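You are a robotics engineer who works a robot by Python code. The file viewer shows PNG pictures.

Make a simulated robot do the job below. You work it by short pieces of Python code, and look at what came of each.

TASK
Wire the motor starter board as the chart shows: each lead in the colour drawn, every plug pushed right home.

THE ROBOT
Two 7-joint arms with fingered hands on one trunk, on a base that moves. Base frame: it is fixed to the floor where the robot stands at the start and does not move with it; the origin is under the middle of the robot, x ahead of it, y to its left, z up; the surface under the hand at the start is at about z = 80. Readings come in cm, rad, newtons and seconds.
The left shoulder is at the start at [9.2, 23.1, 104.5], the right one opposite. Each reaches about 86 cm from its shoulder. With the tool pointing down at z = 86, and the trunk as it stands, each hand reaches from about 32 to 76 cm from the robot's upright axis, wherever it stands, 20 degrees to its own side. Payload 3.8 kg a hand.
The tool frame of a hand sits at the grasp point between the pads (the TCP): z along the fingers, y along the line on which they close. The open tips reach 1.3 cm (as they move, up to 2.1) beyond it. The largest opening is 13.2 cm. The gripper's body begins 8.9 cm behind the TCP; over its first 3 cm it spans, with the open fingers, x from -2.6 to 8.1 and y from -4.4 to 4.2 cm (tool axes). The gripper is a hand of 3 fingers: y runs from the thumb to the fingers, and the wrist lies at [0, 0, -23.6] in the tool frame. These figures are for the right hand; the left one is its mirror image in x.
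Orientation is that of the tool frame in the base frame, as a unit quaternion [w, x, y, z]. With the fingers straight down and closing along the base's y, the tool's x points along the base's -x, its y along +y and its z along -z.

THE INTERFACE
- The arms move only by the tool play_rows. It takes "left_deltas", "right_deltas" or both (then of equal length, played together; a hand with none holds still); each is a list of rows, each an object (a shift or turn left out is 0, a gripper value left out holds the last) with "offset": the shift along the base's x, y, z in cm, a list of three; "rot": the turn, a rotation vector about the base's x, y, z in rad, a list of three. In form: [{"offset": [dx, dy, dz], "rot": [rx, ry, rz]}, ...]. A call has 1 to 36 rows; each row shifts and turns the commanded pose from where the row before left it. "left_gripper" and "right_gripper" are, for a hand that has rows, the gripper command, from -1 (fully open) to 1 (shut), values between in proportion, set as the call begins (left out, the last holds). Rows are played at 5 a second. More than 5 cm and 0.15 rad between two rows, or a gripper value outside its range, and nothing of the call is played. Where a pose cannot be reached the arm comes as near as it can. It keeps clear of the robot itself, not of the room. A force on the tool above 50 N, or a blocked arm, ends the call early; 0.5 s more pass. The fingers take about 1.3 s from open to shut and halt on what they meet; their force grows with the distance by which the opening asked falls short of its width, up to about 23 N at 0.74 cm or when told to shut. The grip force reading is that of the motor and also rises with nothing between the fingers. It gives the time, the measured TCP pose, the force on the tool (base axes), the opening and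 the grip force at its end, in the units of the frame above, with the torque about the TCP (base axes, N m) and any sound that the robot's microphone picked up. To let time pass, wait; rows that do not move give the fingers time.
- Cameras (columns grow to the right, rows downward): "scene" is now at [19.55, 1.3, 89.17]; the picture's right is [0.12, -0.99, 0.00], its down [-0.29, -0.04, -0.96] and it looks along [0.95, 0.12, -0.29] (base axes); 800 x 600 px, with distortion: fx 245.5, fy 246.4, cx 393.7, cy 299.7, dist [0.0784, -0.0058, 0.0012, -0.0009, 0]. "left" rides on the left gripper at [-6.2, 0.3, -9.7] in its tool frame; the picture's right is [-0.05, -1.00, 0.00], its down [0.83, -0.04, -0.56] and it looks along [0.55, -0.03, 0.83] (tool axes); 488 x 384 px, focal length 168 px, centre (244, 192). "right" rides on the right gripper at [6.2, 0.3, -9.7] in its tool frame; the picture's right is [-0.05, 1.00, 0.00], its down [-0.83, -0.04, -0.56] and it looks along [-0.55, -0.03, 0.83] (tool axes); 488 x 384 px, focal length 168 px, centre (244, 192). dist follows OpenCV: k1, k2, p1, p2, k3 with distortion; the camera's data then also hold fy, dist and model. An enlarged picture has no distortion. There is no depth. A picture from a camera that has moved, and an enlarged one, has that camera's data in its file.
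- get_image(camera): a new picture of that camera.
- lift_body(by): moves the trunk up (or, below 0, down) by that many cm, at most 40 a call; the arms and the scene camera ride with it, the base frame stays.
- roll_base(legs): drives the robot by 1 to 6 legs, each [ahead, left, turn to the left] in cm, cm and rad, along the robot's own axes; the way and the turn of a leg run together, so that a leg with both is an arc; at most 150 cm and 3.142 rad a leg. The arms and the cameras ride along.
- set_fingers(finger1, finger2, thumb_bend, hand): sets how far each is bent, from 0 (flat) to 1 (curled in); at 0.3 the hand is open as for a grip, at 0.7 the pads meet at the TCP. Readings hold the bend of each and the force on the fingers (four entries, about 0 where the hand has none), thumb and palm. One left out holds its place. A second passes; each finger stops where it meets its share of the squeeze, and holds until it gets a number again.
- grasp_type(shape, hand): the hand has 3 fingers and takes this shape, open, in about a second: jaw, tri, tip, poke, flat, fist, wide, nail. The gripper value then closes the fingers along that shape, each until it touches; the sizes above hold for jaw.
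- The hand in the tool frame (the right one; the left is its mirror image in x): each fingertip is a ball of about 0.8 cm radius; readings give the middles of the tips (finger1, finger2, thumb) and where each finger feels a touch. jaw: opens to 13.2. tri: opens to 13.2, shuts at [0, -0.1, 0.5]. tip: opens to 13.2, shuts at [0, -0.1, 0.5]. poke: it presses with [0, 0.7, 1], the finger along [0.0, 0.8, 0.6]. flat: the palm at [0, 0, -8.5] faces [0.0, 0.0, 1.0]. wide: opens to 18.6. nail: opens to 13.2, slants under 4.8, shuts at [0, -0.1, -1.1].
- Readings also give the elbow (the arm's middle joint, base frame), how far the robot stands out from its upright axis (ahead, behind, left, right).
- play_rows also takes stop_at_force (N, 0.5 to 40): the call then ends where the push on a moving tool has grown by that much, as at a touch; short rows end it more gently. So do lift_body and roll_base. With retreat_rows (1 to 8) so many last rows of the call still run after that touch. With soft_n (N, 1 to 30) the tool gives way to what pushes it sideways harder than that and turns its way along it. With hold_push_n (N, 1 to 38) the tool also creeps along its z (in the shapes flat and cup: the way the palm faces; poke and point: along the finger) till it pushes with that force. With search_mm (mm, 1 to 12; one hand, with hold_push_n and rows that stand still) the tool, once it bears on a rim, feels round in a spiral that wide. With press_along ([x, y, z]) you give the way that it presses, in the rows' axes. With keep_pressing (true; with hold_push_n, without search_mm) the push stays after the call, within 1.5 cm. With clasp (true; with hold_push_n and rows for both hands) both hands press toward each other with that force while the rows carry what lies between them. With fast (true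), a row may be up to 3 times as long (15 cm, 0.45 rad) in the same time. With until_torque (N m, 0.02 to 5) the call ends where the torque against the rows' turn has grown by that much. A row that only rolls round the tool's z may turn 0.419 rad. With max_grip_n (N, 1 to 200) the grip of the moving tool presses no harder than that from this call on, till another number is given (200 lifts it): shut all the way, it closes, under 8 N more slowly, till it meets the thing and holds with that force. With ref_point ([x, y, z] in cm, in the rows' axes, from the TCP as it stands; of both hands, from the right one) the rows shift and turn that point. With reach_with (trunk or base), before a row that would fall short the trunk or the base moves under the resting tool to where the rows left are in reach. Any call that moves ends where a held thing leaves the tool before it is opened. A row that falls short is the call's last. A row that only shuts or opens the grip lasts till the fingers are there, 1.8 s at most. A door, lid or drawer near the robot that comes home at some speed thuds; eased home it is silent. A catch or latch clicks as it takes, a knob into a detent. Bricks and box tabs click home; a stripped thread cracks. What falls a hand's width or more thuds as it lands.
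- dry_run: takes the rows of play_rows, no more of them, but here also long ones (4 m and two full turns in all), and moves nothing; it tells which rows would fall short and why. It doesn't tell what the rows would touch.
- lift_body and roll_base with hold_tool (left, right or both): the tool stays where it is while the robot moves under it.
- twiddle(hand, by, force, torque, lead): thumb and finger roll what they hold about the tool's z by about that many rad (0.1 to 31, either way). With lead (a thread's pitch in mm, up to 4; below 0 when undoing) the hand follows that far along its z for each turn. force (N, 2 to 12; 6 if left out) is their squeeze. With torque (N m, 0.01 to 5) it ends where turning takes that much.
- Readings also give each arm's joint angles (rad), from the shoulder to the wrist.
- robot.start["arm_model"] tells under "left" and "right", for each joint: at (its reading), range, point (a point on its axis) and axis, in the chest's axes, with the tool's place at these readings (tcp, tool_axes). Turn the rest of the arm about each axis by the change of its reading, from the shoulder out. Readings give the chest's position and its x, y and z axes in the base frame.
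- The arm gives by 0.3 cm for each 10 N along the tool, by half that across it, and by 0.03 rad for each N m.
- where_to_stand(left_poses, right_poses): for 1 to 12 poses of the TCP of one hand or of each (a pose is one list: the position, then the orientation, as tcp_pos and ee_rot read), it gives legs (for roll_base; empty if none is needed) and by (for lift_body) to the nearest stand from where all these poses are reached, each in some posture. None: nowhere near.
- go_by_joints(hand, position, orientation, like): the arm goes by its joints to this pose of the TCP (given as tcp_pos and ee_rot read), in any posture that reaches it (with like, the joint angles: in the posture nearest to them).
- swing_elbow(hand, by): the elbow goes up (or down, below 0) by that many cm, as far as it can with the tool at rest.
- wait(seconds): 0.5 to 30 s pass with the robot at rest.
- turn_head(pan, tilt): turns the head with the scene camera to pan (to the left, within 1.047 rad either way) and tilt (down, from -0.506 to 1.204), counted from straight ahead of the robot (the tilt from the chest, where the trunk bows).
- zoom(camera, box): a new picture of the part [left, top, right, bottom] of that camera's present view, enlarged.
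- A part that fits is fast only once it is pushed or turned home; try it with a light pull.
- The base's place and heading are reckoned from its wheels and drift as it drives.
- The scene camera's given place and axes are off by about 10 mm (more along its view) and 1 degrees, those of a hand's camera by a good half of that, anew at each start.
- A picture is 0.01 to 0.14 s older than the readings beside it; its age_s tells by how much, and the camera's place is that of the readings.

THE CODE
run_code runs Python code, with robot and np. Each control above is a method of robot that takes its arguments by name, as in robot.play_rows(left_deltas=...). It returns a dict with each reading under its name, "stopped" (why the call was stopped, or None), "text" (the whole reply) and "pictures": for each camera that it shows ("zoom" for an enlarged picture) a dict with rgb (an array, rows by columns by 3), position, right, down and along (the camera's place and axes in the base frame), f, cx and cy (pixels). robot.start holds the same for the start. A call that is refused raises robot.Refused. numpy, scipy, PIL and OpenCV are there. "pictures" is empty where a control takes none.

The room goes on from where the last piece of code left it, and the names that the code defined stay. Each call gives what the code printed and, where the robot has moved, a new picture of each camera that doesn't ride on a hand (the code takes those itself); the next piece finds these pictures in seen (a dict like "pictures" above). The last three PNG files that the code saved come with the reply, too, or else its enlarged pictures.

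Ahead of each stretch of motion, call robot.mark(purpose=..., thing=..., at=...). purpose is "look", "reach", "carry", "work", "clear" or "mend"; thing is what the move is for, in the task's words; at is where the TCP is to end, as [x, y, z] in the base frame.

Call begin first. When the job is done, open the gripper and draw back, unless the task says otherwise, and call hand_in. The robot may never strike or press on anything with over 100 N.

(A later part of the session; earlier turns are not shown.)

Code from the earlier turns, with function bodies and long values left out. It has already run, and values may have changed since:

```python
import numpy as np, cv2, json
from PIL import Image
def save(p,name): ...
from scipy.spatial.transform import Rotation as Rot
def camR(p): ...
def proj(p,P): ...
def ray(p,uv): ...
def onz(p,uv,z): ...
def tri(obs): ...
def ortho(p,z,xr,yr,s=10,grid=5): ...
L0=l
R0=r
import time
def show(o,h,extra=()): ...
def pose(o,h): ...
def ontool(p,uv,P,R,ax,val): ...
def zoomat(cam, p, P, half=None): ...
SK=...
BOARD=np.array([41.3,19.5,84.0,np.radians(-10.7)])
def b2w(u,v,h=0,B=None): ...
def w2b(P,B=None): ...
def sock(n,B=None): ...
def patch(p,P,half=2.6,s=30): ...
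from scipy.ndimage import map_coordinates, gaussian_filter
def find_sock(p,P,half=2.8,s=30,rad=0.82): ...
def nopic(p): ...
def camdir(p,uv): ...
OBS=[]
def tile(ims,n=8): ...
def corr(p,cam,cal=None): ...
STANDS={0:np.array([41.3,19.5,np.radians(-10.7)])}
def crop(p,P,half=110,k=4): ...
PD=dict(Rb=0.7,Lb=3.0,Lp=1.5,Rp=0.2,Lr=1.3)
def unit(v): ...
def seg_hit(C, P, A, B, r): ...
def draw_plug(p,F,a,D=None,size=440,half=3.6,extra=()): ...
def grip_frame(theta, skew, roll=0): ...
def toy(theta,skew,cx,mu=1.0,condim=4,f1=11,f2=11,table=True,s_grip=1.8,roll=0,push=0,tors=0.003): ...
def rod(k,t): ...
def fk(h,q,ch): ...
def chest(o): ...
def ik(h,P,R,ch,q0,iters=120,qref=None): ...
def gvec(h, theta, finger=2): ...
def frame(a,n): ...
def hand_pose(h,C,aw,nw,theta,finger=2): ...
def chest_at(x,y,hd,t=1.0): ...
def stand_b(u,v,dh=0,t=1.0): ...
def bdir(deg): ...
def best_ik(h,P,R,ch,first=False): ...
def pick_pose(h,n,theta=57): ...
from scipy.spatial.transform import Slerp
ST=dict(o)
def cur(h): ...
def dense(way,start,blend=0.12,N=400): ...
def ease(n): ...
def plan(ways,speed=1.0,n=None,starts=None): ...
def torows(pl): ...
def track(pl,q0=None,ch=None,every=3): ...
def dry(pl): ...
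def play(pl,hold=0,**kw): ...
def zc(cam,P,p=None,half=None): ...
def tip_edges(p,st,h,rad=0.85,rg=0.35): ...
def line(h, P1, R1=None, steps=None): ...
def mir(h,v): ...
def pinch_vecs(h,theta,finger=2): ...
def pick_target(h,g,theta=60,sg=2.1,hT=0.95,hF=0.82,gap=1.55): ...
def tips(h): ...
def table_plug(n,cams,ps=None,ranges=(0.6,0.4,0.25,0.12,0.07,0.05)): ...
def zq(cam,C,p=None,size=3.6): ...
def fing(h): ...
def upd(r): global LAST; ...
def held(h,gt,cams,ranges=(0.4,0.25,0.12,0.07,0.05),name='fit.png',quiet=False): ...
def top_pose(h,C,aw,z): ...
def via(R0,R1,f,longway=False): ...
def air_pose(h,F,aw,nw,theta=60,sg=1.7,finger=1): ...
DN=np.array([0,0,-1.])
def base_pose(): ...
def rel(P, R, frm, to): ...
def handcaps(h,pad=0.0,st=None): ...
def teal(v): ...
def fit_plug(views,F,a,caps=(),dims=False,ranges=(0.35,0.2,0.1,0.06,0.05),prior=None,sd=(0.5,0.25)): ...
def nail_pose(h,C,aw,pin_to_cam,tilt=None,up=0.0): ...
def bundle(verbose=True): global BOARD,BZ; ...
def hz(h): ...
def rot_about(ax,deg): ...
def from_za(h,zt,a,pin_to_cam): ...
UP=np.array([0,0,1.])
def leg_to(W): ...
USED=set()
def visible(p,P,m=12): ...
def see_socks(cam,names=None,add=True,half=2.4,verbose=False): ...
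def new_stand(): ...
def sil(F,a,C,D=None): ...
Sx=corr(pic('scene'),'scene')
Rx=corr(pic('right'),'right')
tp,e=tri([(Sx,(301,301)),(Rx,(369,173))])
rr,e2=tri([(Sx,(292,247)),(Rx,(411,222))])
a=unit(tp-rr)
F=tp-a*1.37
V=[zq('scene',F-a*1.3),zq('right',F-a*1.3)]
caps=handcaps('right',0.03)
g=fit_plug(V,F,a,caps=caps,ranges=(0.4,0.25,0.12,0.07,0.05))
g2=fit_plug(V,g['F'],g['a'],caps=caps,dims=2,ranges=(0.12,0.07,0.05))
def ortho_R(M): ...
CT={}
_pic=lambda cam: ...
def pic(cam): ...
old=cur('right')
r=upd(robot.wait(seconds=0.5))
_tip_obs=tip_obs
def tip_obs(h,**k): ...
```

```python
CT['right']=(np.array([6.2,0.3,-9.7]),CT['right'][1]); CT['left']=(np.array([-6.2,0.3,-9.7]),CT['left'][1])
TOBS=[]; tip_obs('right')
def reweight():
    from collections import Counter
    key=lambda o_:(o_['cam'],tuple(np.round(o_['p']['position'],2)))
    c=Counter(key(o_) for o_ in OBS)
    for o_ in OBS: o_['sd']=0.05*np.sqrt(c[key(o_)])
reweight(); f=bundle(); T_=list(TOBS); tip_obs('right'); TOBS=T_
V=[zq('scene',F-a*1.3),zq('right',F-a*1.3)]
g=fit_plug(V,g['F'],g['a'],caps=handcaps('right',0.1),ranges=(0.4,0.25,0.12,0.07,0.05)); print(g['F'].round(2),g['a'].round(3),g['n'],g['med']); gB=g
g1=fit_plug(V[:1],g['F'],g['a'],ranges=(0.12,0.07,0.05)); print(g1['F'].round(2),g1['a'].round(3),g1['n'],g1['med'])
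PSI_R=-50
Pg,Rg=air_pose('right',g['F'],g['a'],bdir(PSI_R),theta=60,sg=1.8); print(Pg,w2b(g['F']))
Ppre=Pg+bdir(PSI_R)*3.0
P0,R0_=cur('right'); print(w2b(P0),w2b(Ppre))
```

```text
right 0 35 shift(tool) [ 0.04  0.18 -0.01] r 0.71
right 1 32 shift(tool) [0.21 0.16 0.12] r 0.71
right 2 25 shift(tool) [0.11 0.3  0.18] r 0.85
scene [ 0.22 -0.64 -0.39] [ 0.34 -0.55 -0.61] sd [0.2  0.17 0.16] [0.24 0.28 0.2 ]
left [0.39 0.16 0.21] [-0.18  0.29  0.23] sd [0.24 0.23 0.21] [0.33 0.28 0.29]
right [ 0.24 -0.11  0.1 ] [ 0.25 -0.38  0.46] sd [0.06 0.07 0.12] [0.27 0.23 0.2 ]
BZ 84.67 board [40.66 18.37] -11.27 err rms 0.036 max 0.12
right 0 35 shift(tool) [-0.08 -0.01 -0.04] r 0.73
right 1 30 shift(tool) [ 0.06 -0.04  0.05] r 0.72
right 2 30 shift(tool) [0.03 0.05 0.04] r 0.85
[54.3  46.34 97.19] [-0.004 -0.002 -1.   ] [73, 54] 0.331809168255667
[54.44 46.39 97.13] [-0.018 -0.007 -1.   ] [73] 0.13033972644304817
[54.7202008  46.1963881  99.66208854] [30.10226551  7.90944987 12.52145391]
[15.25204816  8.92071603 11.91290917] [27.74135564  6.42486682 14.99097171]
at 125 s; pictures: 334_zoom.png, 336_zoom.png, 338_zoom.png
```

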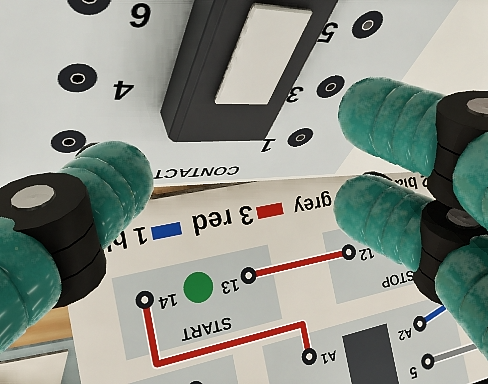

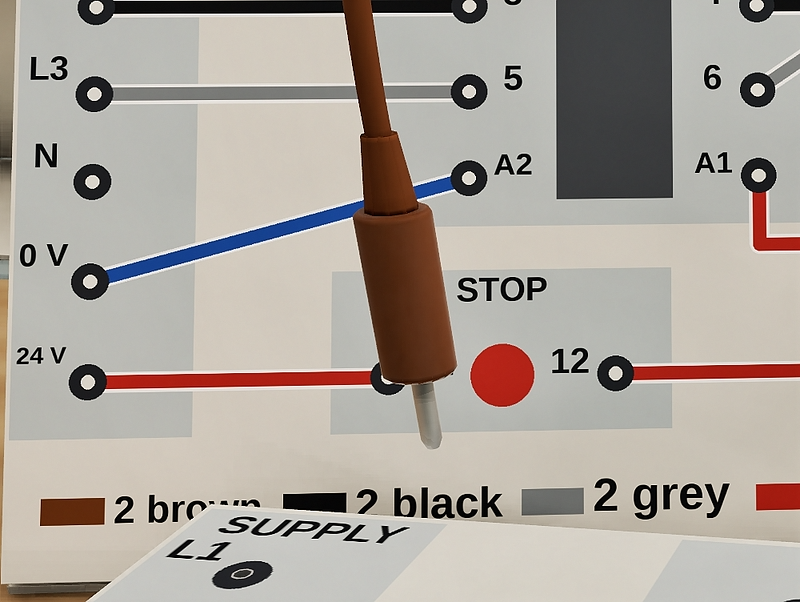

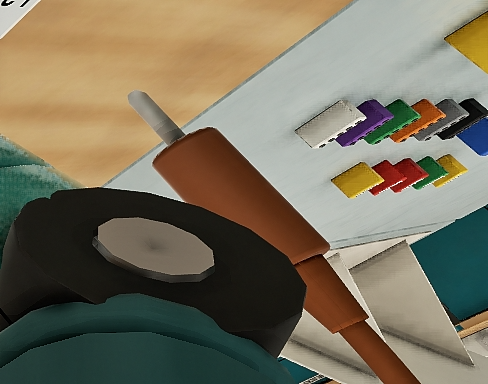

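```python
def tool_caps(h,tps,nail=False,body=True):
    caps=[]
    for t in tps:
        t=np.array(t,float); sg=1 if abs(t[0])>0.6 else -1; y=t[1]*sg; rt=0.77 if sg>0 else 0.88
        if nail: d=np.array([t[0],sg*(y+2.55),t[2]-0.7]); p=np.array([t[0],sg*(0.6*y+4.6),-4.8])
        else: d=np.array([t[0],sg*(y+1.15),t[2]-2.45]); p=np.array([t[0],sg*(0.6*y+3.0),-5.2])
        b=np.array([t[0],sg*3.0,-10])
        caps+=[(t,d,rt),(d,d,1.15),(d,p,1.05),(p,p,1.4),(p,b,1.25)]
    if body:
        m=lambda v:mir(h,v)
        caps+=[(m([0,-2,-11.5]),m([0,2,-11.5]),2.8),(m([0,0,-13]),m([0,0,-25]),3.9),(m([6.5,0,-11]),m([6.5,0,-11]),2.1),(m([3,0,-12.5]),m([6.5,0,-11]),1.0),(m([-4.3,0,-13]),m([-4.3,0,-17]),1.7)]
    return caps
def segdist(P1,Q1,P2,Q2):
    d1=Q1-P1; d2=Q2-P2; w=P1-P2; a=(d1*d1).sum(-1)+1e-9; b=(d1*d2).sum(-1); c=(d2*d2).sum(-1)+1e-9; d=(d1*w).sum(-1); e=(d2*w).sum(-1)
    den=a*c-b*b; s=np.clip((b*e-c*d)/np.where(den<1e-9,1e-9,den),0,1); t=np.clip((b*s+e)/c,0,1); s=np.clip((b*t-d)/a,0,1)
    return np.linalg.norm(w+d1*s[...,None]-d2*t[...,None],axis=-1)
def clearance(path,caps,obst,sub=3):
    P,R=path; t=np.linspace(0,len(P)-1,(len(P)-1)*sub+1); Pi=np.stack([np.interp(t,np.arange(len(P)),P[:,k]) for k in range(3)],1); Ri=Slerp(np.arange(len(P)),R)(t).as_matrix() if len(P)>1 else R.as_matrix()
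    A=np.array([c[0] for c in caps]); B=np.array([c[1] for c in caps]); r=np.array([c[2] for c in caps])
    Aw=Pi[:,None]+np.einsum('nij,kj->nki',Ri,A); Bw=Pi[:,None]+np.einsum('nij,kj->nki',Ri,B)
    O1=np.array([o_[0] for o_ in obst]); O2=np.array([o_[1] for o_ in obst]); ro=np.array([o_[2] for o_ in obst])
    D=segdist(Aw[:,:,None],Bw[:,:,None],O1[None,None],O2[None,None])-r[None,:,None]-ro[None,None]
    i,k,j=np.unravel_index(D.argmin(),D.shape); return round(float(D.min()),2),dict(row=round(t[i],1),cap=int(k),ob=int(j))
def plug_obst(g,cord=20): F,a=g['F'],g['a']; return [(F-a*0.55,F-a*2.25,0.62),(F,F+a*1.3,0.2),(F-a*2.8,F-a*(4+cord),0.3)]
def open_tips(h,y): return [mir(h,[1.2,y,0.5]),mir(h,[-1.2,y,0.5]),np.array([0,-y-0.08,0.4])]
def back_dir(R,a):
    d=unit(np.cross(R[:,1],a)); return d if d@(-R[:,2])>0 else -d
d=back_dir(Rg,gB['a'])
pl=plan({'right':[(Pg+d*5.0,Rg),(Pg,Rg)]},speed=0.6); track(pl); print(dry(pl))
print(clearance(pl['right'],tool_caps('right',open_tips('right',2.75)),plug_obst(gB)))
for y in (2.4,2.0): print(y,clearance((pl['right'][0][-2:],pl['right'][1][-2:]),tool_caps('right',open_tips('right',y)),plug_obst(gB)))
```

```text
right rows 10 margin 0.43 err 0.0 q [ 1.69  0.54 -1.28  1.81  1.27 -1.14 -0.21] elbow [ 39.   9. 121.]
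every row is in reach
(0.55, {'row': np.float64(10.0), 'cap': 9, 'ob': 2})
2.4 (0.49, {'row': np.float64(1.0), 'cap': 9, 'ob': 2})
2.0 (0.41, {'row': np.float64(1.0), 'cap': 9, 'ob': 2})
at 125 s; pictures: scene
```

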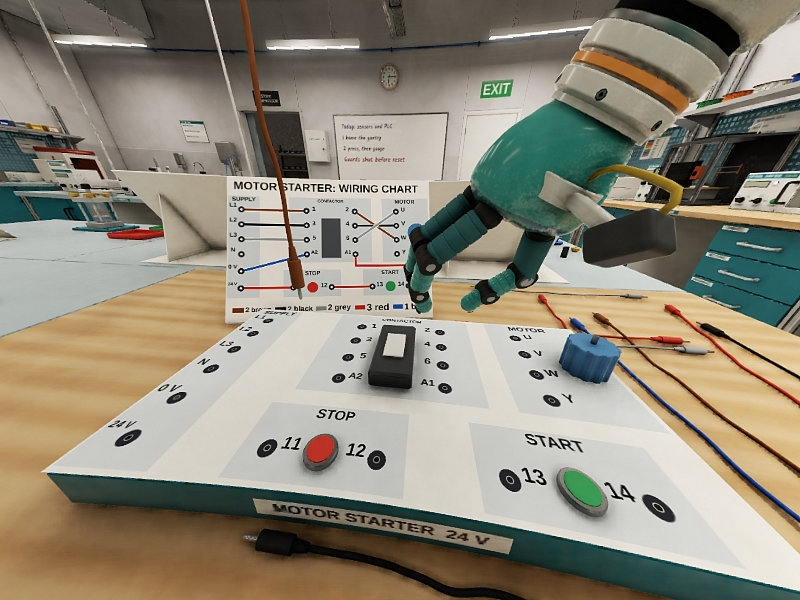

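```python
for th in (45,50,55,60):
    P_,R_=air_pose('right',gB['F'],gB['a'],bdir(PSI_R),theta=th,sg=1.8); path=(np.array([P_,P_]),Rot.from_matrix([R_,R_]))
    print(th,[clearance(path,tool_caps('right',[[-1.2,y,z]],body=False),plug_obst(gB)[2:]) [0] for y,z in ((2.0,0.5),(1.0,0.5),(0.1,0.2))],clearance(path,tool_caps('right',[],body=True),plug_obst(gB))[0])
TH=50
Pg,Rg=air_pose('right',gB['F'],gB['a'],bdir(PSI_R),theta=TH,sg=1.75); d=back_dir(Rg,gB['a'])
pl=plan({'right':[(Pg+d*5.0,Rg),(Pg,Rg)]},speed=0.55); print(dry(pl),clearance(pl['right'],tool_caps('right',open_tips('right',2.4)),plug_obst(gB)))
robot.mark(purpose='reach',thing='brown lead: its hanging plug',at=[float(x) for x in Pg])
r=play(pl,hold=2,right_gripper=0.55); fing('right')
def see_plug(h,F,a,cams,ranges=(0.5,0.3,0.15,0.08,0.05),sd=(0.5,0.2),name='fit.png'):
    ps={c:pic(c) for c in cams}; V=[zq(c,F-a*1.2,ps[c]) for c in cams]
    g=fit_plug(V,F,a,caps=handcaps('right',0.03)+handcaps('left',0.03),ranges=ranges,sd=sd); g['V']=V
    P,R=cur(h); g['t']=(R.T@(g['F']-P),R.T@g['a']); out=[]
    for t in tips(h):
        d=t-g['F']; s=d@g['a']; out.append((round(float(s),2),round(float(np.linalg.norm(d-s*g['a'])),2)))
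    print(h,cams,'F',np.round(g['F'],2),'a',np.round(g['a'],3),'tool',np.round(g['t'][0],2),np.round(g['t'][1],3),g['n'],round(g['med'],2),'tips(s,d)',out)
    if name: Image.fromarray(np.hstack([draw_plug(p,g['F'],g['a'],extra=tips(h)) for p in V])).save(name)
    return g
g=see_plug('right',gB['F'],gB['a'],['right'],name='a.png'); g2=see_plug('right',gB['F'],gB['a'],['scene','right'])
print(np.round(air_pose('right',g['F'],g['a'],bdir(PSI_R),theta=TH,sg=1.75)[0]-cur('right')[0],2))
```

```text
45 [0.19, -0.72, -1.07] 4.34
50 [0.33, -0.6, -1.36] 3.47
55 [0.51, -0.4, -1.21] 2.56
60 [0.41, -0.16, -0.91] 1.61
every row is in reach (0.69, {'row': np.float64(10.7), 'cap': 6, 'ob': 2})
right at [54.36 46.31 99.35] off [-0.27  0.19 -0.29] ang 0.33 F [0.16, -0.2, -0.2] q [ 1.54  0.57 -1.21  1.96  1.   -1.12 -0.13]
right tips [[1.18, 2.23, 0.55], [-1.19, 2.23, 0.5], [-0.05, -2.42, 0.37]] bend [0.62, 0.61, 0.61] forces [0.0, 0.0, 0.1, 0.0, 0.0, 0.1] touch None F [0.16, -0.2, -0.2] grip 0.0
right ['right'] F [54.11 46.44 97.05] a [-0.015 -0.011 -1.   ] tool [ 1.58 -0.64  1.87] [ 0.535 -0.373  0.758] [71] 0.21 tips(s,d) [(-2.28, 2.22), (-3.59, 2.22), (-1.35, 2.5)]
right ['scene', 'right'] F [53.48 46.09 97.55] a [ 0.029  0.    -1.   ] tool [ 1.88 -0.61  1.04] [ 0.497 -0.373  0.784] [65, 42] 0.8 tips(s,d) [(-1.79, 2.37), (-3.0, 2.96), (-0.8, 2.6)]
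[ 0.02  0.01 -0.05]
at 128 s; pictures: scene, a.png, fit.png
```

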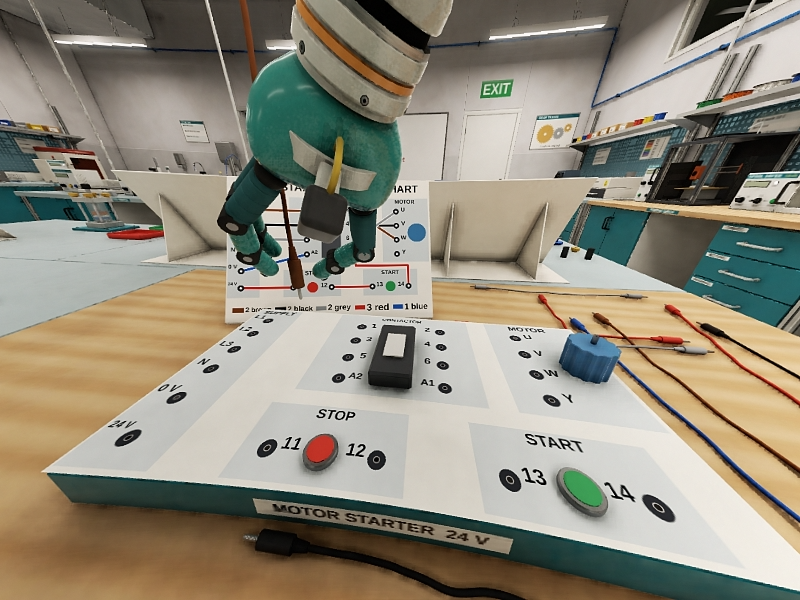

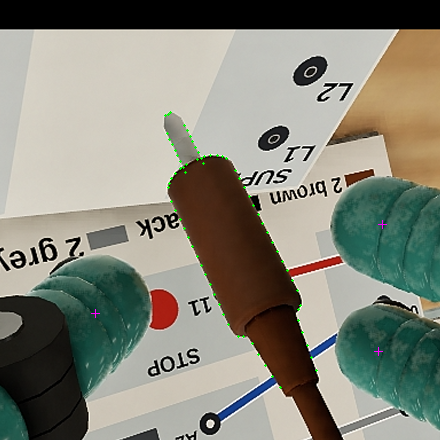

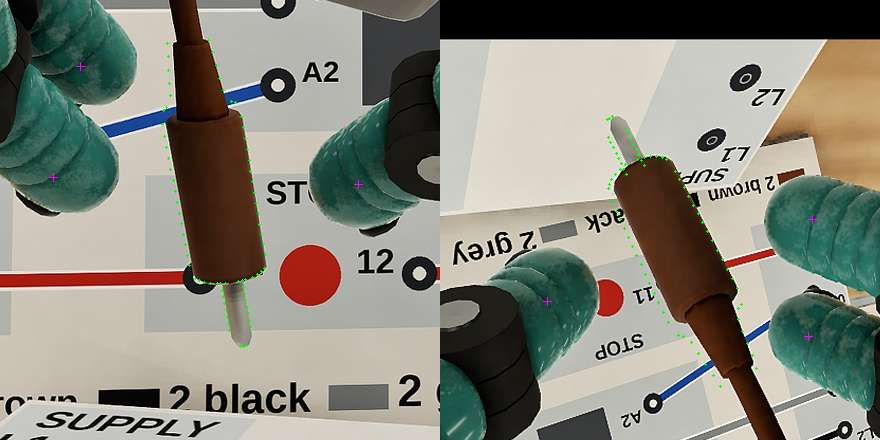

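```python
r=upd(robot.play_rows(right_deltas=[{}],max_grip_n=24))
r=upd(robot.set_fingers(finger1=0.73,thumb_bend=0.73,hand='right')); print(r['stopped']); fing('right')
r=upd(robot.wait(seconds=0.5)); fing('right')
g=see_plug('right',g['F'],g['a'],['right'],name='a.png'); save(zq('scene',g['F']+[0,0,1.5],size=4),'b.png')
```

```text
None
right tips [[1.17, 1.92, 0.68], [-1.19, 2.23, 0.5], [-0.08, -0.05, 0.14]] bend [0.63, 0.61, 0.72] forces [11.6, 0.0, 0.1, 0.1, 11.8, 0.0] touch [[0.83, 1.44, 0.44], None, [0.37, 0.29, 0.35]] F [0.12, 0.01, -0.44] grip 11.7
right tips [[1.17, 1.92, 0.68], [-1.19, 2.23, 0.5], [-0.08, -0.05, 0.14]] bend [0.63, 0.61, 0.72] forces [11.4, 0.1, 0.0, 0.0, 11.6, 0.1] touch [[0.82, 1.57, 0.48], None, [0.4, 0.25, 0.42]] F [-0.19, 0.15, -0.34] grip 11.2
right ['right'] F [54.85 46.82 96.93] a [-0.029  0.105 -0.994] tool [ 0.98 -0.51  2.47] [ 0.54  -0.263  0.799] [32] 0.61 tips(s,d) [(-1.97, 2.29), (-3.47, 2.02), (-2.56, 0.48)]
at 130 s; pictures: scene, a.png, b.png
```

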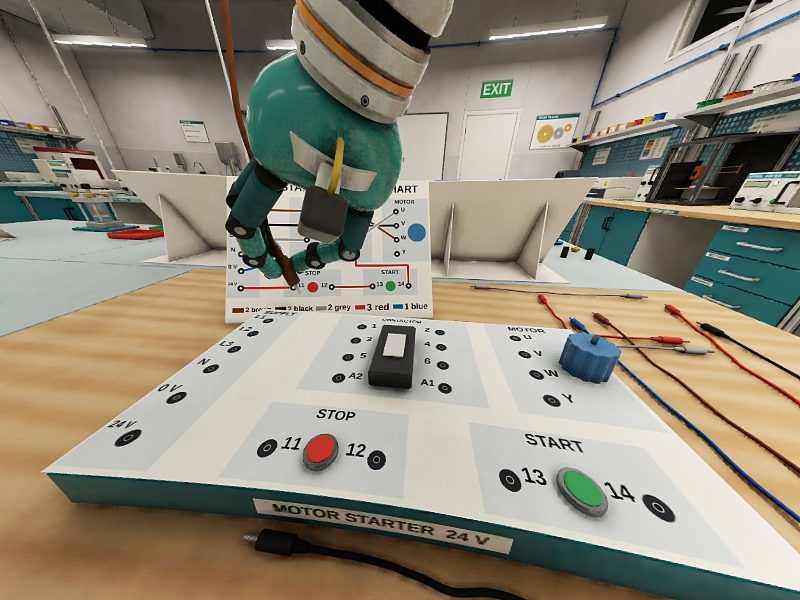

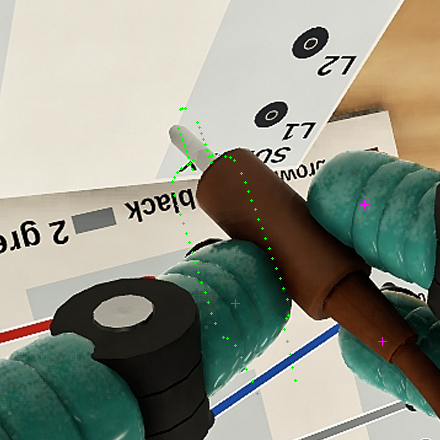

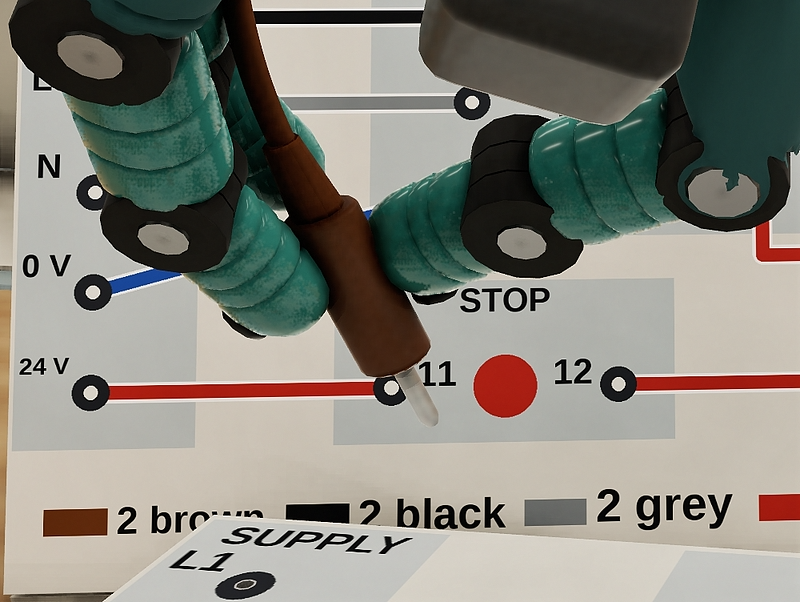

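```python
def edge_score(p,F,a,caps,G):
    C=np.array(p['position']); P,N,T=sil(F,a,C); ok=T>=0
    Pn=P+(C-P)/np.linalg.norm(C-P,axis=1)[:,None]*0.9
    A=np.array([c[0] for c in caps]);B=np.array([c[1] for c in caps]);r=np.array([c[2] for c in caps])
    ok&=(segdist(np.broadcast_to(C,Pn.shape)[:,None],Pn[:,None],A[None],B[None])>r[None]).all(1)
    uv=proj(p,P); n=proj(p,P+N*0.02)-uv; n/=np.linalg.norm(n,axis=1)[:,None]+1e-9
    H,W=G.shape[2:]; ok&=(uv[:,0]>1)&(uv[:,0]<W-2)&(uv[:,1]>1)&(uv[:,1]<H-2)
    u=np.round(uv[ok]).astype(int); g=G[:,:,u[:,1],u[:,0]]; gn=g[0]*n[ok,0]+g[1]*n[ok,1]; gt=-g[0]*n[ok,1]+g[1]*n[ok,0]
    s=np.sqrt((gn**2).sum(0))-0.7*np.sqrt((gt**2).sum(0)); w=np.where(T[ok]==4,2.0,np.where(T[ok]==2,1.5,1.0))
    return float((np.tanh(s/G.std()/2)*w).sum())
def grads(p,F,blur=0.06):
    sc=p['f']/((F-p['position'])@np.array(p['along'])); im=np.sqrt(np.asarray(p['rgb']).astype(np.float32)+4)*16
    return np.array([[gaussian_filter(im[...,c],blur*sc,order=o_) for c in range(3)] for o_ in ((0,1),(1,0))])
def search_plug(p,F,a,caps,sp=(0.4,0.4,0.4),sa=0.25,n=260,rounds=4,prior=None):
    G=grads(p,F); rg=np.random.default_rng(1); C=F-a*1.6; a=unit(a); a0=a.copy(); C0=C.copy(); sd0=G.std()
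    class GG: pass
    mu=np.r_[C,a]; cov=np.diag(np.r_[np.array(sp)**2,[sa**2]*3]); best=[]
    for it in range(rounds):
        X=rg.multivariate_normal(mu,cov,n if it else 3*n); X[0]=mu; S=[]
        for x in X:
            aa=unit(x[3:]); x[3:]=aa; Fq=x[:3]+aa*1.6
            S.append(edge_score(p,Fq,aa,caps,G)-(0 if prior is None else 0.5*np.sum(np.square(prior(Fq,aa)))))
        S=np.array(S); best=sorted(best+[(S[i],X[i].copy()) for i in np.argsort(-S)[:20]],key=lambda z:-z[0])[:20]
        E=np.array([b[1] for b in best]); w=np.exp((np.array([b[0] for b in best])-best[0][0])/4); w/=w.sum(); mu=w@E
        cov=(E-mu).T@((E-mu)*w[:,None])*1.5+np.diag([0.03**2]*3+[0.015**2]*3)
    x=best[0][1]; return x[:3]+unit(x[3:])*1.6,unit(x[3:]),best[0][0]
def pinch_prior(h,k=0):
    T=tips(h); u=unit(T[k]-T[2]); c=T[2]+(T[k]-T[2])*0.53
    def pr(F,a):
        d=c-F; d=d-a*(d@a); return np.r_[d/0.18,(a@u)/0.15]
    return pr,c,u
def in_hand(h,a_guess,sg=1.75,k=0,cam=None,name='a.png',search=True,F_guess=None):
    cam=h if cam is None else cam
    pic(h); p=pic(cam); pr,c,u=pinch_prior(h,k); a=unit(a_guess-u*(a_guess@u)) if F_guess is None else a_guess; F=c+a*sg if F_guess is None else F_guess
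    Z=zq(cam,F-a*1.0,p); caps=handcaps('right',0.03)+handcaps('left',0.03)
    if search: F,a,sc=search_plug(Z,F,a,handcaps(h,0.03),sp=(0.25,)*3,sa=0.15,prior=pr)
    g=fit_plug([Z],F,a,caps=caps,ranges=(0.15,0.1,0.06,0.05),prior=pr); g['V']=[Z]
    P,R=cur(h); g['t']=(R.T@(g['F']-P),R.T@g['a']); d=c-g['F']; s=d@g['a']
    print(h,'in hand: F',np.round(g['F'],2),'a',np.round(g['a'],3),'tool',np.round(g['t'][0],2),np.round(g['t'][1],3),g['n'],round(g['med'],2),'s',round(s,2),'off',np.round(R.T@(d-s*g['a']),2),'a.u',round(g['a']@u,2),'theta',round(np.degrees(np.arcsin(g['t'][1][2]))))
    if name: Image.fromarray(draw_plug(Z,g['F'],g['a'],size=520,half=3.2,extra=tips(h))).save(name)
    return g
t0=time.time(); g=in_hand('right',DN); print(time.time()-t0)
Zs=zq('scene',g['F']); gs=fit_plug([Zs],*search_plug(Zs,g['F'],g['a'],handcaps('right',0.03),sp=(0.25,)*3,sa=0.08)[:2],caps=handcaps('right',0.1),ranges=(0.15,0.1,0.06,0.05)); print(gs['F'].round(2),gs['a'].round(3),gs['med'])
Image.fromarray(draw_plug(Zs,gs['F'],gs['a'],size=520,half=3.2)).save('b.png')
```

```text
right in hand: F [54.3  46.84 97.42] a [ 0.18  -0.233 -0.956] tool [ 1.19 -0.16  1.84] [ 0.35  -0.604  0.716] [64] 0.29 s -1.93 off [ 0.06 -0.01 -0.04] a.u -0.15 theta 46
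11.49272871017456
[54.4  46.59 97.16] [ 0.307 -0.146 -0.94 ] 0.6149378225704045
at 130 s; pictures: a.png, b.png
```

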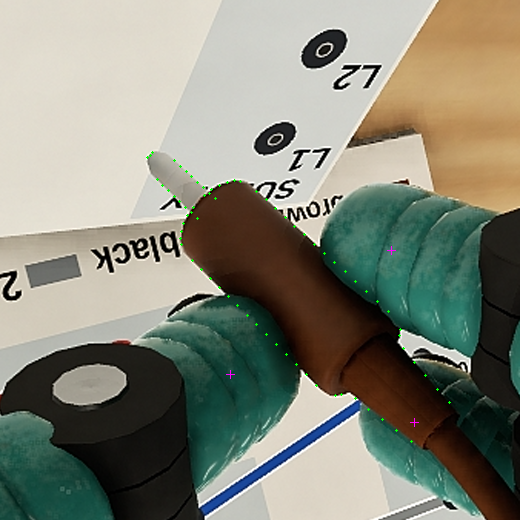

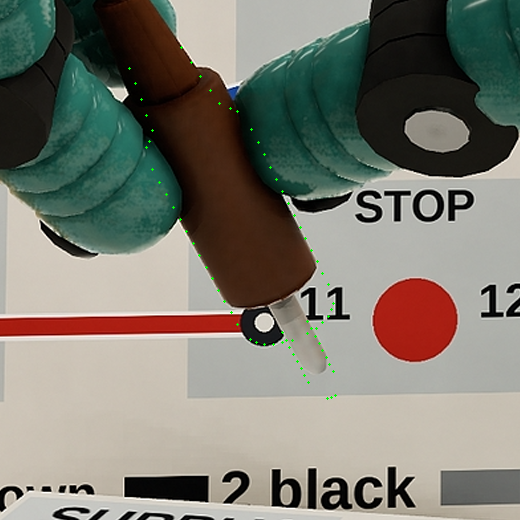

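```python
gR=g['t']
def hold_pose(h,gt,F,aw,psi):
    # hand pose that puts the held plug's face at F, axis aw, the wrist leaning to psi
    zt=np.array([0,0,-1.]); R=frame(np.array(aw,float),bdir(psi))@frame(gt[1],zt).T
    return np.array(F)-R@gt[0],R
def lean(h):
    P,R=cur(h); d=w2b(BOARD[:3]-R[:,2]); return np.degrees(np.arctan2(d[0],-d[1]))
print('lean now',lean('right'))
P_,R_=cur('right'); Rn=Rot.align_vectors([DN],[g['a']])[0].as_matrix()@R_; d=w2b(BOARD[:3]-Rn[:,2]); print('lean after the least turn',np.degrees(np.arctan2(d[0],-d[1])))
PR1,RR1=hold_pose('right',gR,np.r_[b2w(27,6)[:2],100.5],DN,-62)
aL=unit(-bdir(-5)+[0,0,-0.25]); PL1,RL1=nail_pose('left',np.r_[b2w(38,23)[:2],110],aL,False)
Pl0,Rl0=cur('left')
pl=plan({'right':[(PR1,RR1)],'left':[(np.r_[b2w(35,20)[:2],126],via(Rl0,RL1,0.55)),(PL1,RL1)]},speed=0.6); track(pl); print(dry(pl))
```

```text
lean now -55.15215855663475
lean after the least turn -73.74482282735372
right rows 25 margin 0.39 err 0.0 q [ 1.47  0.76 -1.12  2.12  1.07 -1.04  0.15] elbow [ 35.   1. 116.]
left rows 25 margin 0.12 err 0.01 q [ 1.95  0.57 -1.76  0.44 -0.99  1.89  1.91] elbow [ 48.  60. 128.]
every row is in reach
at 130 s; pictures: scene
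```

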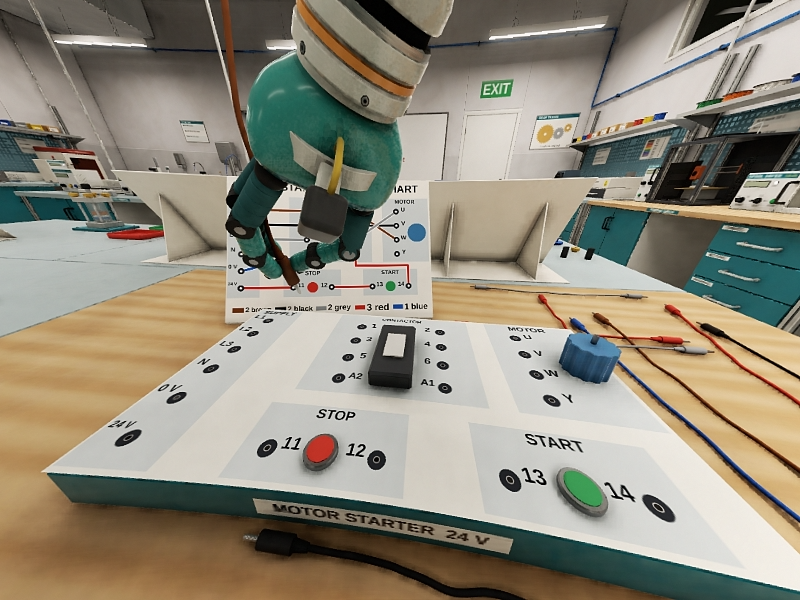

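```python
aL=unit(-bdir(-10)+[0,0,-0.2]); PL1,RL1=nail_pose('left',np.r_[b2w(38,21)[:2],110],aL,False)
pl=plan({'right':[(PR1,RR1)],'left':[(np.r_[b2w(34,17)[:2],124],via(Rl0,RL1,0.5)),(PL1,RL1)]},speed=0.6); track(pl); t=dry(pl); print(t)
A=pl['left'][0]+pl['left'][1].apply([-2.4,0,-1.4]); B=pl['right'][0]+pl['right'][1].apply(gR[0]-gR[1]*4); print(np.round(np.linalg.norm(A-B,axis=1),1))
robot.mark(purpose='carry',thing='brown lead: bend it to an arch between the hands',at=[float(x) for x in PL1])
r=play(pl,hold=1); fing('right'); fing('left')
P,R=cur('right'); g=in_hand('right',R@gR[1],F_guess=P+R@gR[0]); save(pic('left'),'l.png')
```

```text
right rows 25 margin 0.39 err 0.0 q [ 1.47  0.76 -1.12  2.12  1.07 -1.04  0.15] elbow [ 35.   1. 116.]
left rows 25 margin 0.28 err 0.0 q [ 2.    0.77 -1.77  0.86 -0.96  1.73  2.18] elbow [ 47.  67. 131.]
every row is in reach
[29.5 29.1 28.6 27.8 27.2 26.5 25.9 25.4 24.8 24.3 23.8 23.3 22.7 22.1
 21.5 20.8 20.2 19.5 19.  18.5 18.1 17.8 17.6 17.6 17.6 17.6]
right at [ 52.2   42.43 102.07] off [ 0.12 -0.06 -0.27] ang 0.39 F [-0.1, -0.1, -0.1] q [ 1.42  0.73 -1.08  2.13  1.05 -1.09  0.14]
left at [ 68.4   51.49 109.03] off [-0.05  0.03  0.18] ang 0.21 F [-0.8, -1.1, 0.0] q [ 1.83  0.78 -1.32  0.87 -1.29  1.88  2.27]
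right tips [[1.17, 1.92, 0.68], [-1.19, 2.23, 0.5], [-0.08, -0.05, 0.14]] bend [0.63, 0.61, 0.72] forces [11.5, 0.1, 0.1, 0.0, 11.7, 0.1] touch [[0.89, 1.54, 0.51], None, [0.38, 0.42, 0.38]] F [-0.1, -0.1, -0.1] grip 11.3
left tips [[-1.12, 0.93, -1.15], [1.22, 0.97, -1.22], [-0.01, -1.31, -1.23]] bend [0.74, 0.74, 0.58] forces [5.0, 6.7, 0.0, 0.0, 12.1, 0.0] touch [[-1.07, 0.49, -1.32], [1.16, 0.46, -1.12], [0.0, -0.6, -1.37]] F [-0.8, -1.1, 0.0] grip 14.5
right in hand: F [ 52.09  43.68 100.42] a [ 0.002  0.001 -1.   ] tool [ 1.21 -0.15  1.82] [ 0.352 -0.6    0.718] [64] 0.25 s -1.91 off [ 0.04  0.   -0.02] a.u -0.15 theta 46
at 135 s; pictures: scene, a.png, l.png
```

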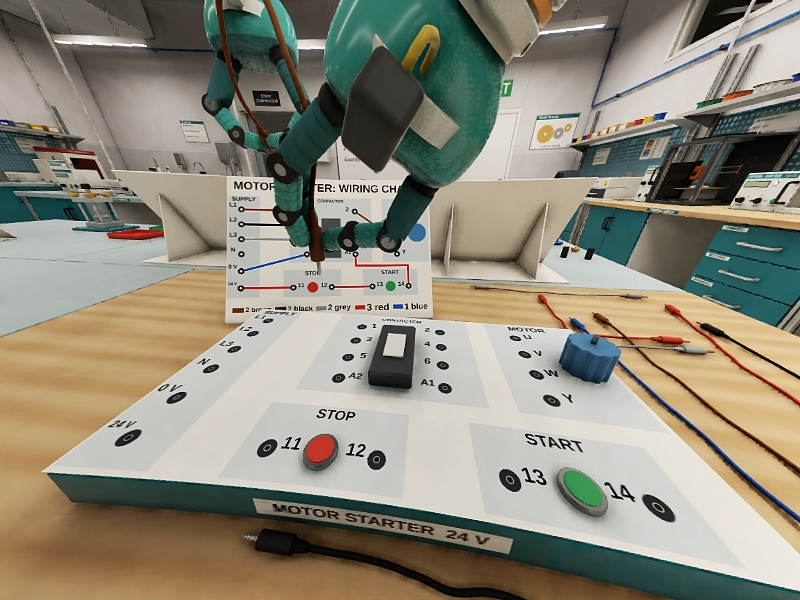

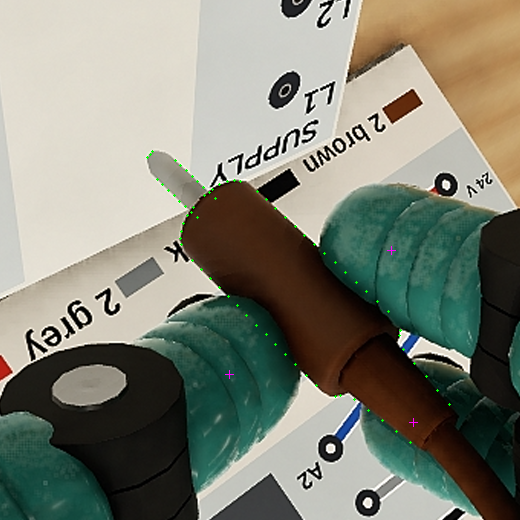

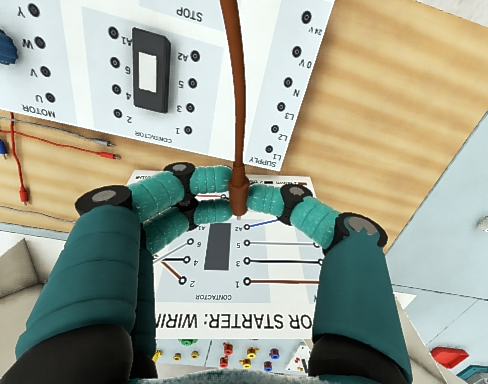

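```python
gR=g['t']
see_socks('left'); see_socks('right'); reweight(); f=bundle()
robot.mark(purpose='clear',thing='brown lead: let its second plug hang',at=[float(x) for x in cur('left')[0]])
r=upd(robot.grasp_type(shape='jaw',hand='left')); print(r['stopped'],r['text'].split('\n')[-1]); fing('right')
P,R=cur('right'); g=in_hand('right',R@gR[1],F_guess=P+R@gR[0]); save(pic('left'),'l.png')
```

```text
left saw ['24V', '0V', 'N', 'L3', 'L2', 'L1', 'A2', '5', '3', '1', 'A1', '6', '4', '2', 'Y', 'W', 'V', 'U']
right saw ['0V', 'N', 'L3', 'L2', 'L1', 'A2', '5', '3', '1', 'A1', '6', '4', '2']
scene [ 0.33 -0.58 -0.49] [ 0.33 -0.7  -0.71] sd [0.17 0.17 0.14] [0.24 0.24 0.17]
left [0.37 0.27 0.26] [-0.24  0.44  0.14] sd [0.18 0.2  0.17] [0.32 0.24 0.21]
right [ 0.23 -0.08  0.1 ] [ 0.45 -0.31  0.39] sd [0.05 0.06 0.09] [0.18 0.12 0.13]
BZ 84.66 board [40.6  18.28] -11.11 err rms 0.045 max 0.108
None heard: thud
right tips [[1.17, 1.92, 0.68], [-1.19, 2.23, 0.5], [-0.08, -0.05, 0.14]] bend [0.63, 0.61, 0.72] forces [11.4, 0.0, 0.0, 0.1, 11.6, 0.0] touch [[0.85, 1.55, 0.47], None, [0.29, 0.34, 0.35]] F [-0.8, -0.1, 0.4] grip 11.3
right in hand: F [ 52.01  43.69 100.46] a [-0.03  -0.013 -0.999] tool [ 1.27 -0.15  1.77] [ 0.376 -0.612  0.696] [64] 0.21 s -1.89 off [ 0.02 -0.01 -0.02] a.u -0.15 theta 44
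at 140 s; pictures: scene, a.png, l.png
```

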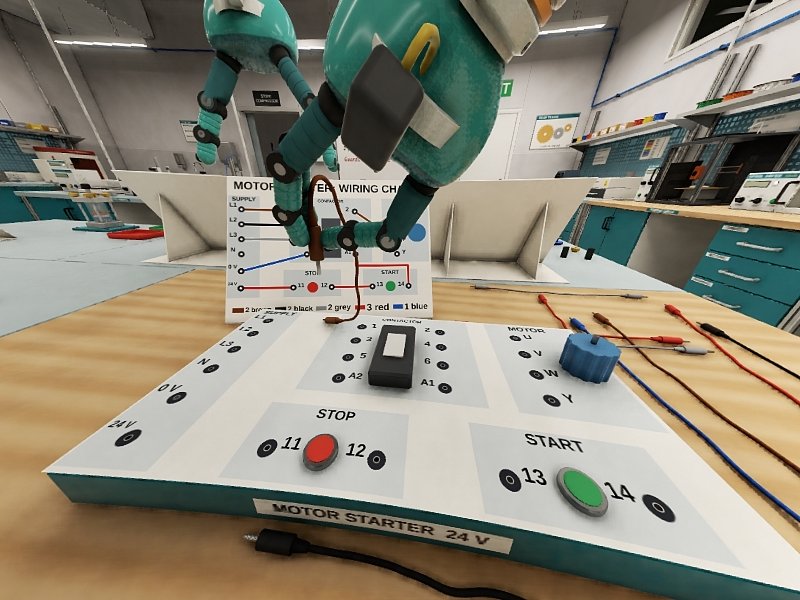

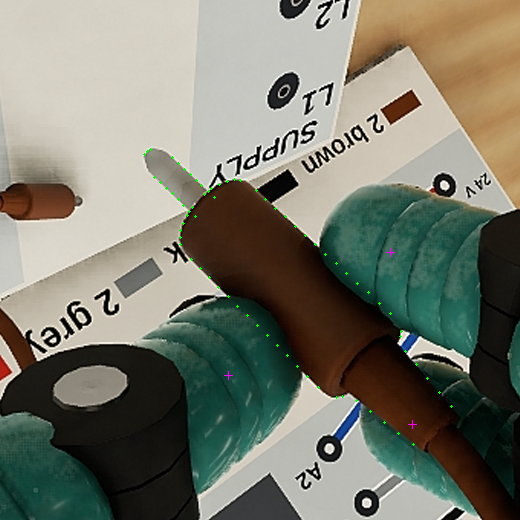

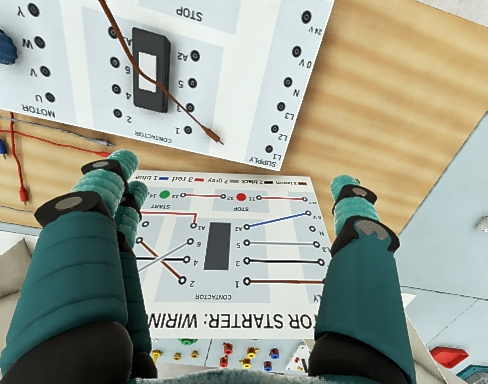

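```python
gR=g['t']; PSI_L=55
PR1,RR1=hold_pose('right',gR,np.r_[b2w(26,12)[:2],116],DN,-62)
PL1,RL1=air_pose('left',np.r_[b2w(42,11)[:2],94],DN,bdir(PSI_L),theta=TH)
Pl0,Rl0=cur('left')
pl=plan({'right':[(PR1,RR1)],'left':[(np.r_[b2w(45,17)[:2],104],via(Rl0,RL1,0.45)),(PL1,RL1)]},n=20); track(pl); t=dry(pl); print(t)
if 'every row' in t:
    robot.mark(purpose='reach',thing='brown lead: its second plug',at=[float(x) for x in PL1])
    r=play(pl,hold=2,left_gripper=0.5,max_grip_n=24); fing('right'); fing('left')
    save(pic('left'),'l.png')
```

```text
right rows 20 margin 0.4 err 0.0 q [ 1.73  0.82 -0.97  1.83  1.52 -1.11 -0.16] elbow [ 35.   1. 125.]
left rows 20 margin 0.16 err 0.0 q [ 1.29  1.6  -1.34  1.98 -1.11  0.64  1.56] elbow [ 34.  92. 123.]
every row is in reach
right at [ 57.43  40.38 117.67] off [-0.28  0.08 -0.13] ang 0.4 F [0.06, -0.38, -0.03] q [ 1.68  0.79 -0.89  1.84  1.48 -1.17 -0.16]
left at [59.78 57.59 96.34] off [-0.1   0.16 -0.06] ang 0.22 F [-0.36, -0.51, 0.12] q [ 1.06  1.58 -1.06  1.99 -1.19  0.71  1.61]
right tips [[1.18, 1.93, 0.77], [-1.19, 2.23, 0.5], [0.01, -0.03, -0.05]] bend [0.62, 0.61, 0.73] forces [12.4, 0.0, 0.0, 0.1, 12.4, 0.1] touch [[0.97, 1.56, 0.61], None, [0.3, 0.59, 0.31]] F [0.06, -0.38, -0.03] grip 12.6
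left tips [[-1.23, 2.37, 0.52], [1.17, 2.51, 0.55], [-0.03, -2.6, 0.4]] bend [0.6, 0.6, 0.6] forces [0.0, 0.0, 0.1, 0.1, 0.0, 0.1] touch None F [-0.36, -0.51, 0.12] grip 0.0
at 148 s; pictures: scene, l.png
```

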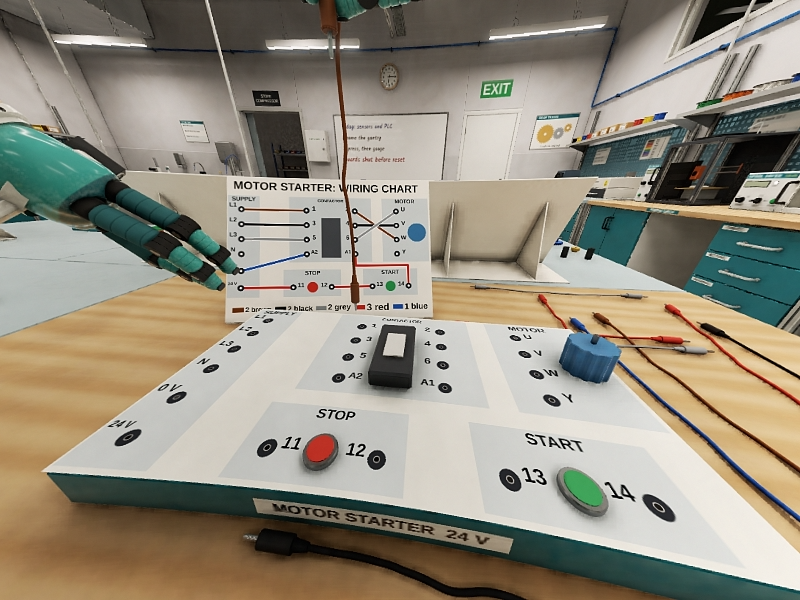

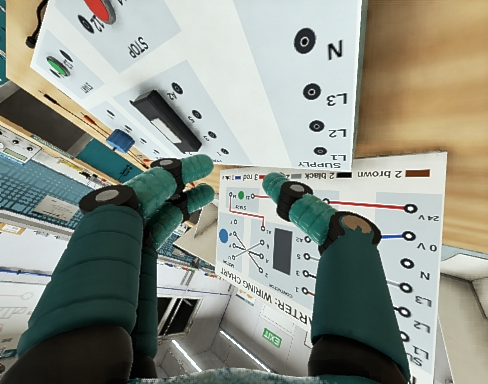

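```python
tip_obs('left',draw='b.png'); f=bundle()
def scene_hang(uv_body,dist,name='fit.png'):
    p=pic('scene'); pc=corr(p,'scene'); d=ray(pc,uv_body); C=pc['position']+d*dist
    Z=zq('scene',C,p); G=grads(Z,C,0.1); best=[]; e1=unit(np.cross(d,UP)); e2=np.cross(e1,d); caps=handcaps('right',0.03)+handcaps('left',0.03)
    for dd in np.arange(-6,6.1,1.5):
        for x in np.arange(-0.45,0.46,0.15):
            for y in np.arange(-0.75,0.76,0.15):
                Cq=C+d*dd+e1*x+e2*y; best.append((edge_score(Z,Cq+DN*1.4,DN,caps,G),Cq))
    Cq=max(best,key=lambda z:z[0])[1]
    g=fit_plug([Z],Cq+DN*1.4,DN,caps=caps,ranges=(0.3,0.2,0.12,0.07,0.05,0.05),sd=(3,0.2))
    print('hanging F',g['F'].round(2),'board',w2b(g['F']).round(1),'a',g['a'].round(3),g['n'],round(g['med'],2))
    Image.fromarray(draw_plug(Z,g['F'],g['a'])).save(name); return g
gA=scene_hang((355,292),33)
P,R=cur('right'); g=in_hand('right',R@gR[1],F_guess=P+R@gR[0]); gR=g['t']
```

```text
left 0 30 shift(tool) [ 0.24 -0.01 -0.11] r 0.77
left 1 30 shift(tool) [ 0.12 -0.15 -0.04] r 0.77
left 2 34 shift(tool) [ 0.09  0.02 -0.05] r 0.8
scene [ 0.3  -0.58 -0.53] [ 0.34 -0.65 -0.68] sd [0.17 0.17 0.13] [0.24 0.24 0.17]
left [0.34 0.04 0.07] [-0.65  0.44  0.19] sd [0.06 0.06 0.12] [0.19 0.16 0.16]
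right [ 0.23 -0.08  0.08] [ 0.46 -0.33  0.42] sd [0.05 0.06 0.08] [0.18 0.12 0.13]
BZ 84.67 board [40.55 18.3 ] -11.16 err rms 0.047 max 0.112
hanging F [62.03 41.49 91.45] board [26.9 16.6  6.8] a [ 0.009  0.014 -1.   ] [73] 0.24
right in hand: F [ 57.09  41.55 116.16] a [-0.122 -0.038 -0.992] tool [ 1.39 -0.09  1.65] [ 0.468 -0.635  0.614] [63] 0.3 s -1.83 off [ 0.1  -0.06 -0.14] a.u -0.08 theta 38
at 148 s; pictures: b.png, fit.png, a.png
```

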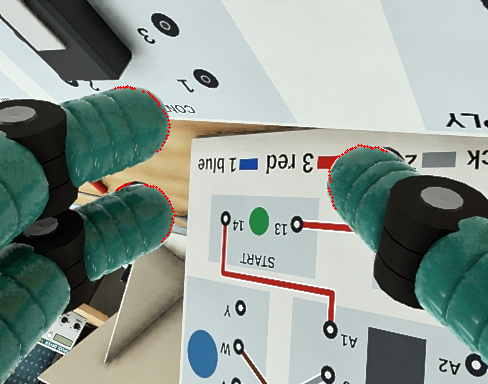

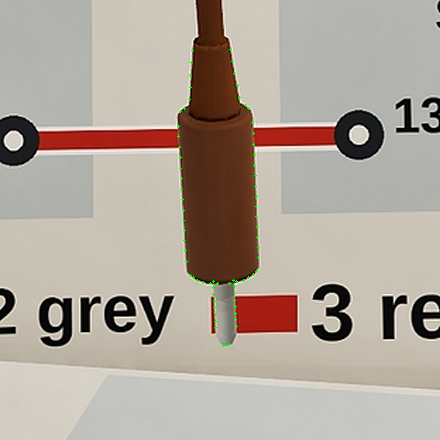

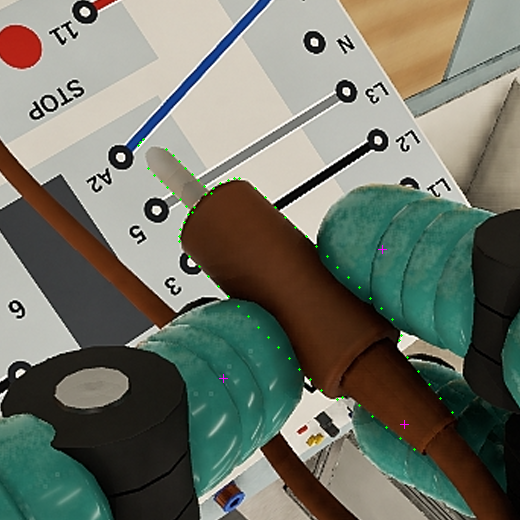

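```python
TH=55
def other_obst(h):
    o_='left' if h=='right' else 'right'; P,R=cur(o_); return [(P+R@A,P+R@B,r) for A,B,r in tool_caps(o_,ST[o_+'_fingertips'],ST[o_+'_shape']=='nail')]
Pg,Rg=air_pose('left',gA['F'],gA['a'],bdir(PSI_L),theta=TH,sg=1.75); d=back_dir(Rg,gA['a'])
pl=plan({'left':[(Pg+d*4.5,Rg),(Pg,Rg)]},speed=0.55); t=dry(pl); cp=tool_caps('left',open_tips('left',2.15))
print(t,clearance(pl['left'],cp,plug_obst(gA)),clearance(pl['left'],cp,other_obst('left')))
robot.mark(purpose='reach',thing='brown lead: its second plug',at=[float(x) for x in Pg])
r=play(pl,hold=2,left_gripper=0.6); fing('left')
g=see_plug('left',gA['F'],gA['a'],['left'],name='a.png')
print(np.round(air_pose('left',g['F'],g['a'],bdir(PSI_L),theta=TH,sg=1.75)[0]-cur('left')[0],2))
```

```text
every row is in reach (0.55, {'row': np.float64(9.0), 'cap': 5, 'ob': 2}) (7.65, {'row': np.float64(11.0), 'cap': 16, 'ob': 0})
left at [62.58 41.25 93.53] off [ 0.16 -0.21 -0.37] ang 0.39 F [-0.13, -0.24, -0.02] q [ 1.33  1.07 -1.2   1.82 -1.66  0.87  2.15]
left tips [[-1.21, 2.13, 0.46], [1.24, 2.04, 0.52], [0.01, -2.26, 0.4]] bend [0.62, 0.62, 0.62] forces [0.0, 0.1, 0.0, 0.0, 0.1, 0.0] touch None F [-0.13, -0.24, -0.02] grip 0.1
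left ['left'] F [62.71 41.21 91.43] a [ 0.316 -0.244 -0.917] tool [-0.95 -0.94  2.07] [-0.083 -0.318  0.944] [34] 0.63 tips(s,d) [(-2.47, 2.44), (-2.59, 3.06), (-1.24, 1.98)]
[-0.11  0.58 -0.08]
at 151 s; pictures: scene, a.png
```

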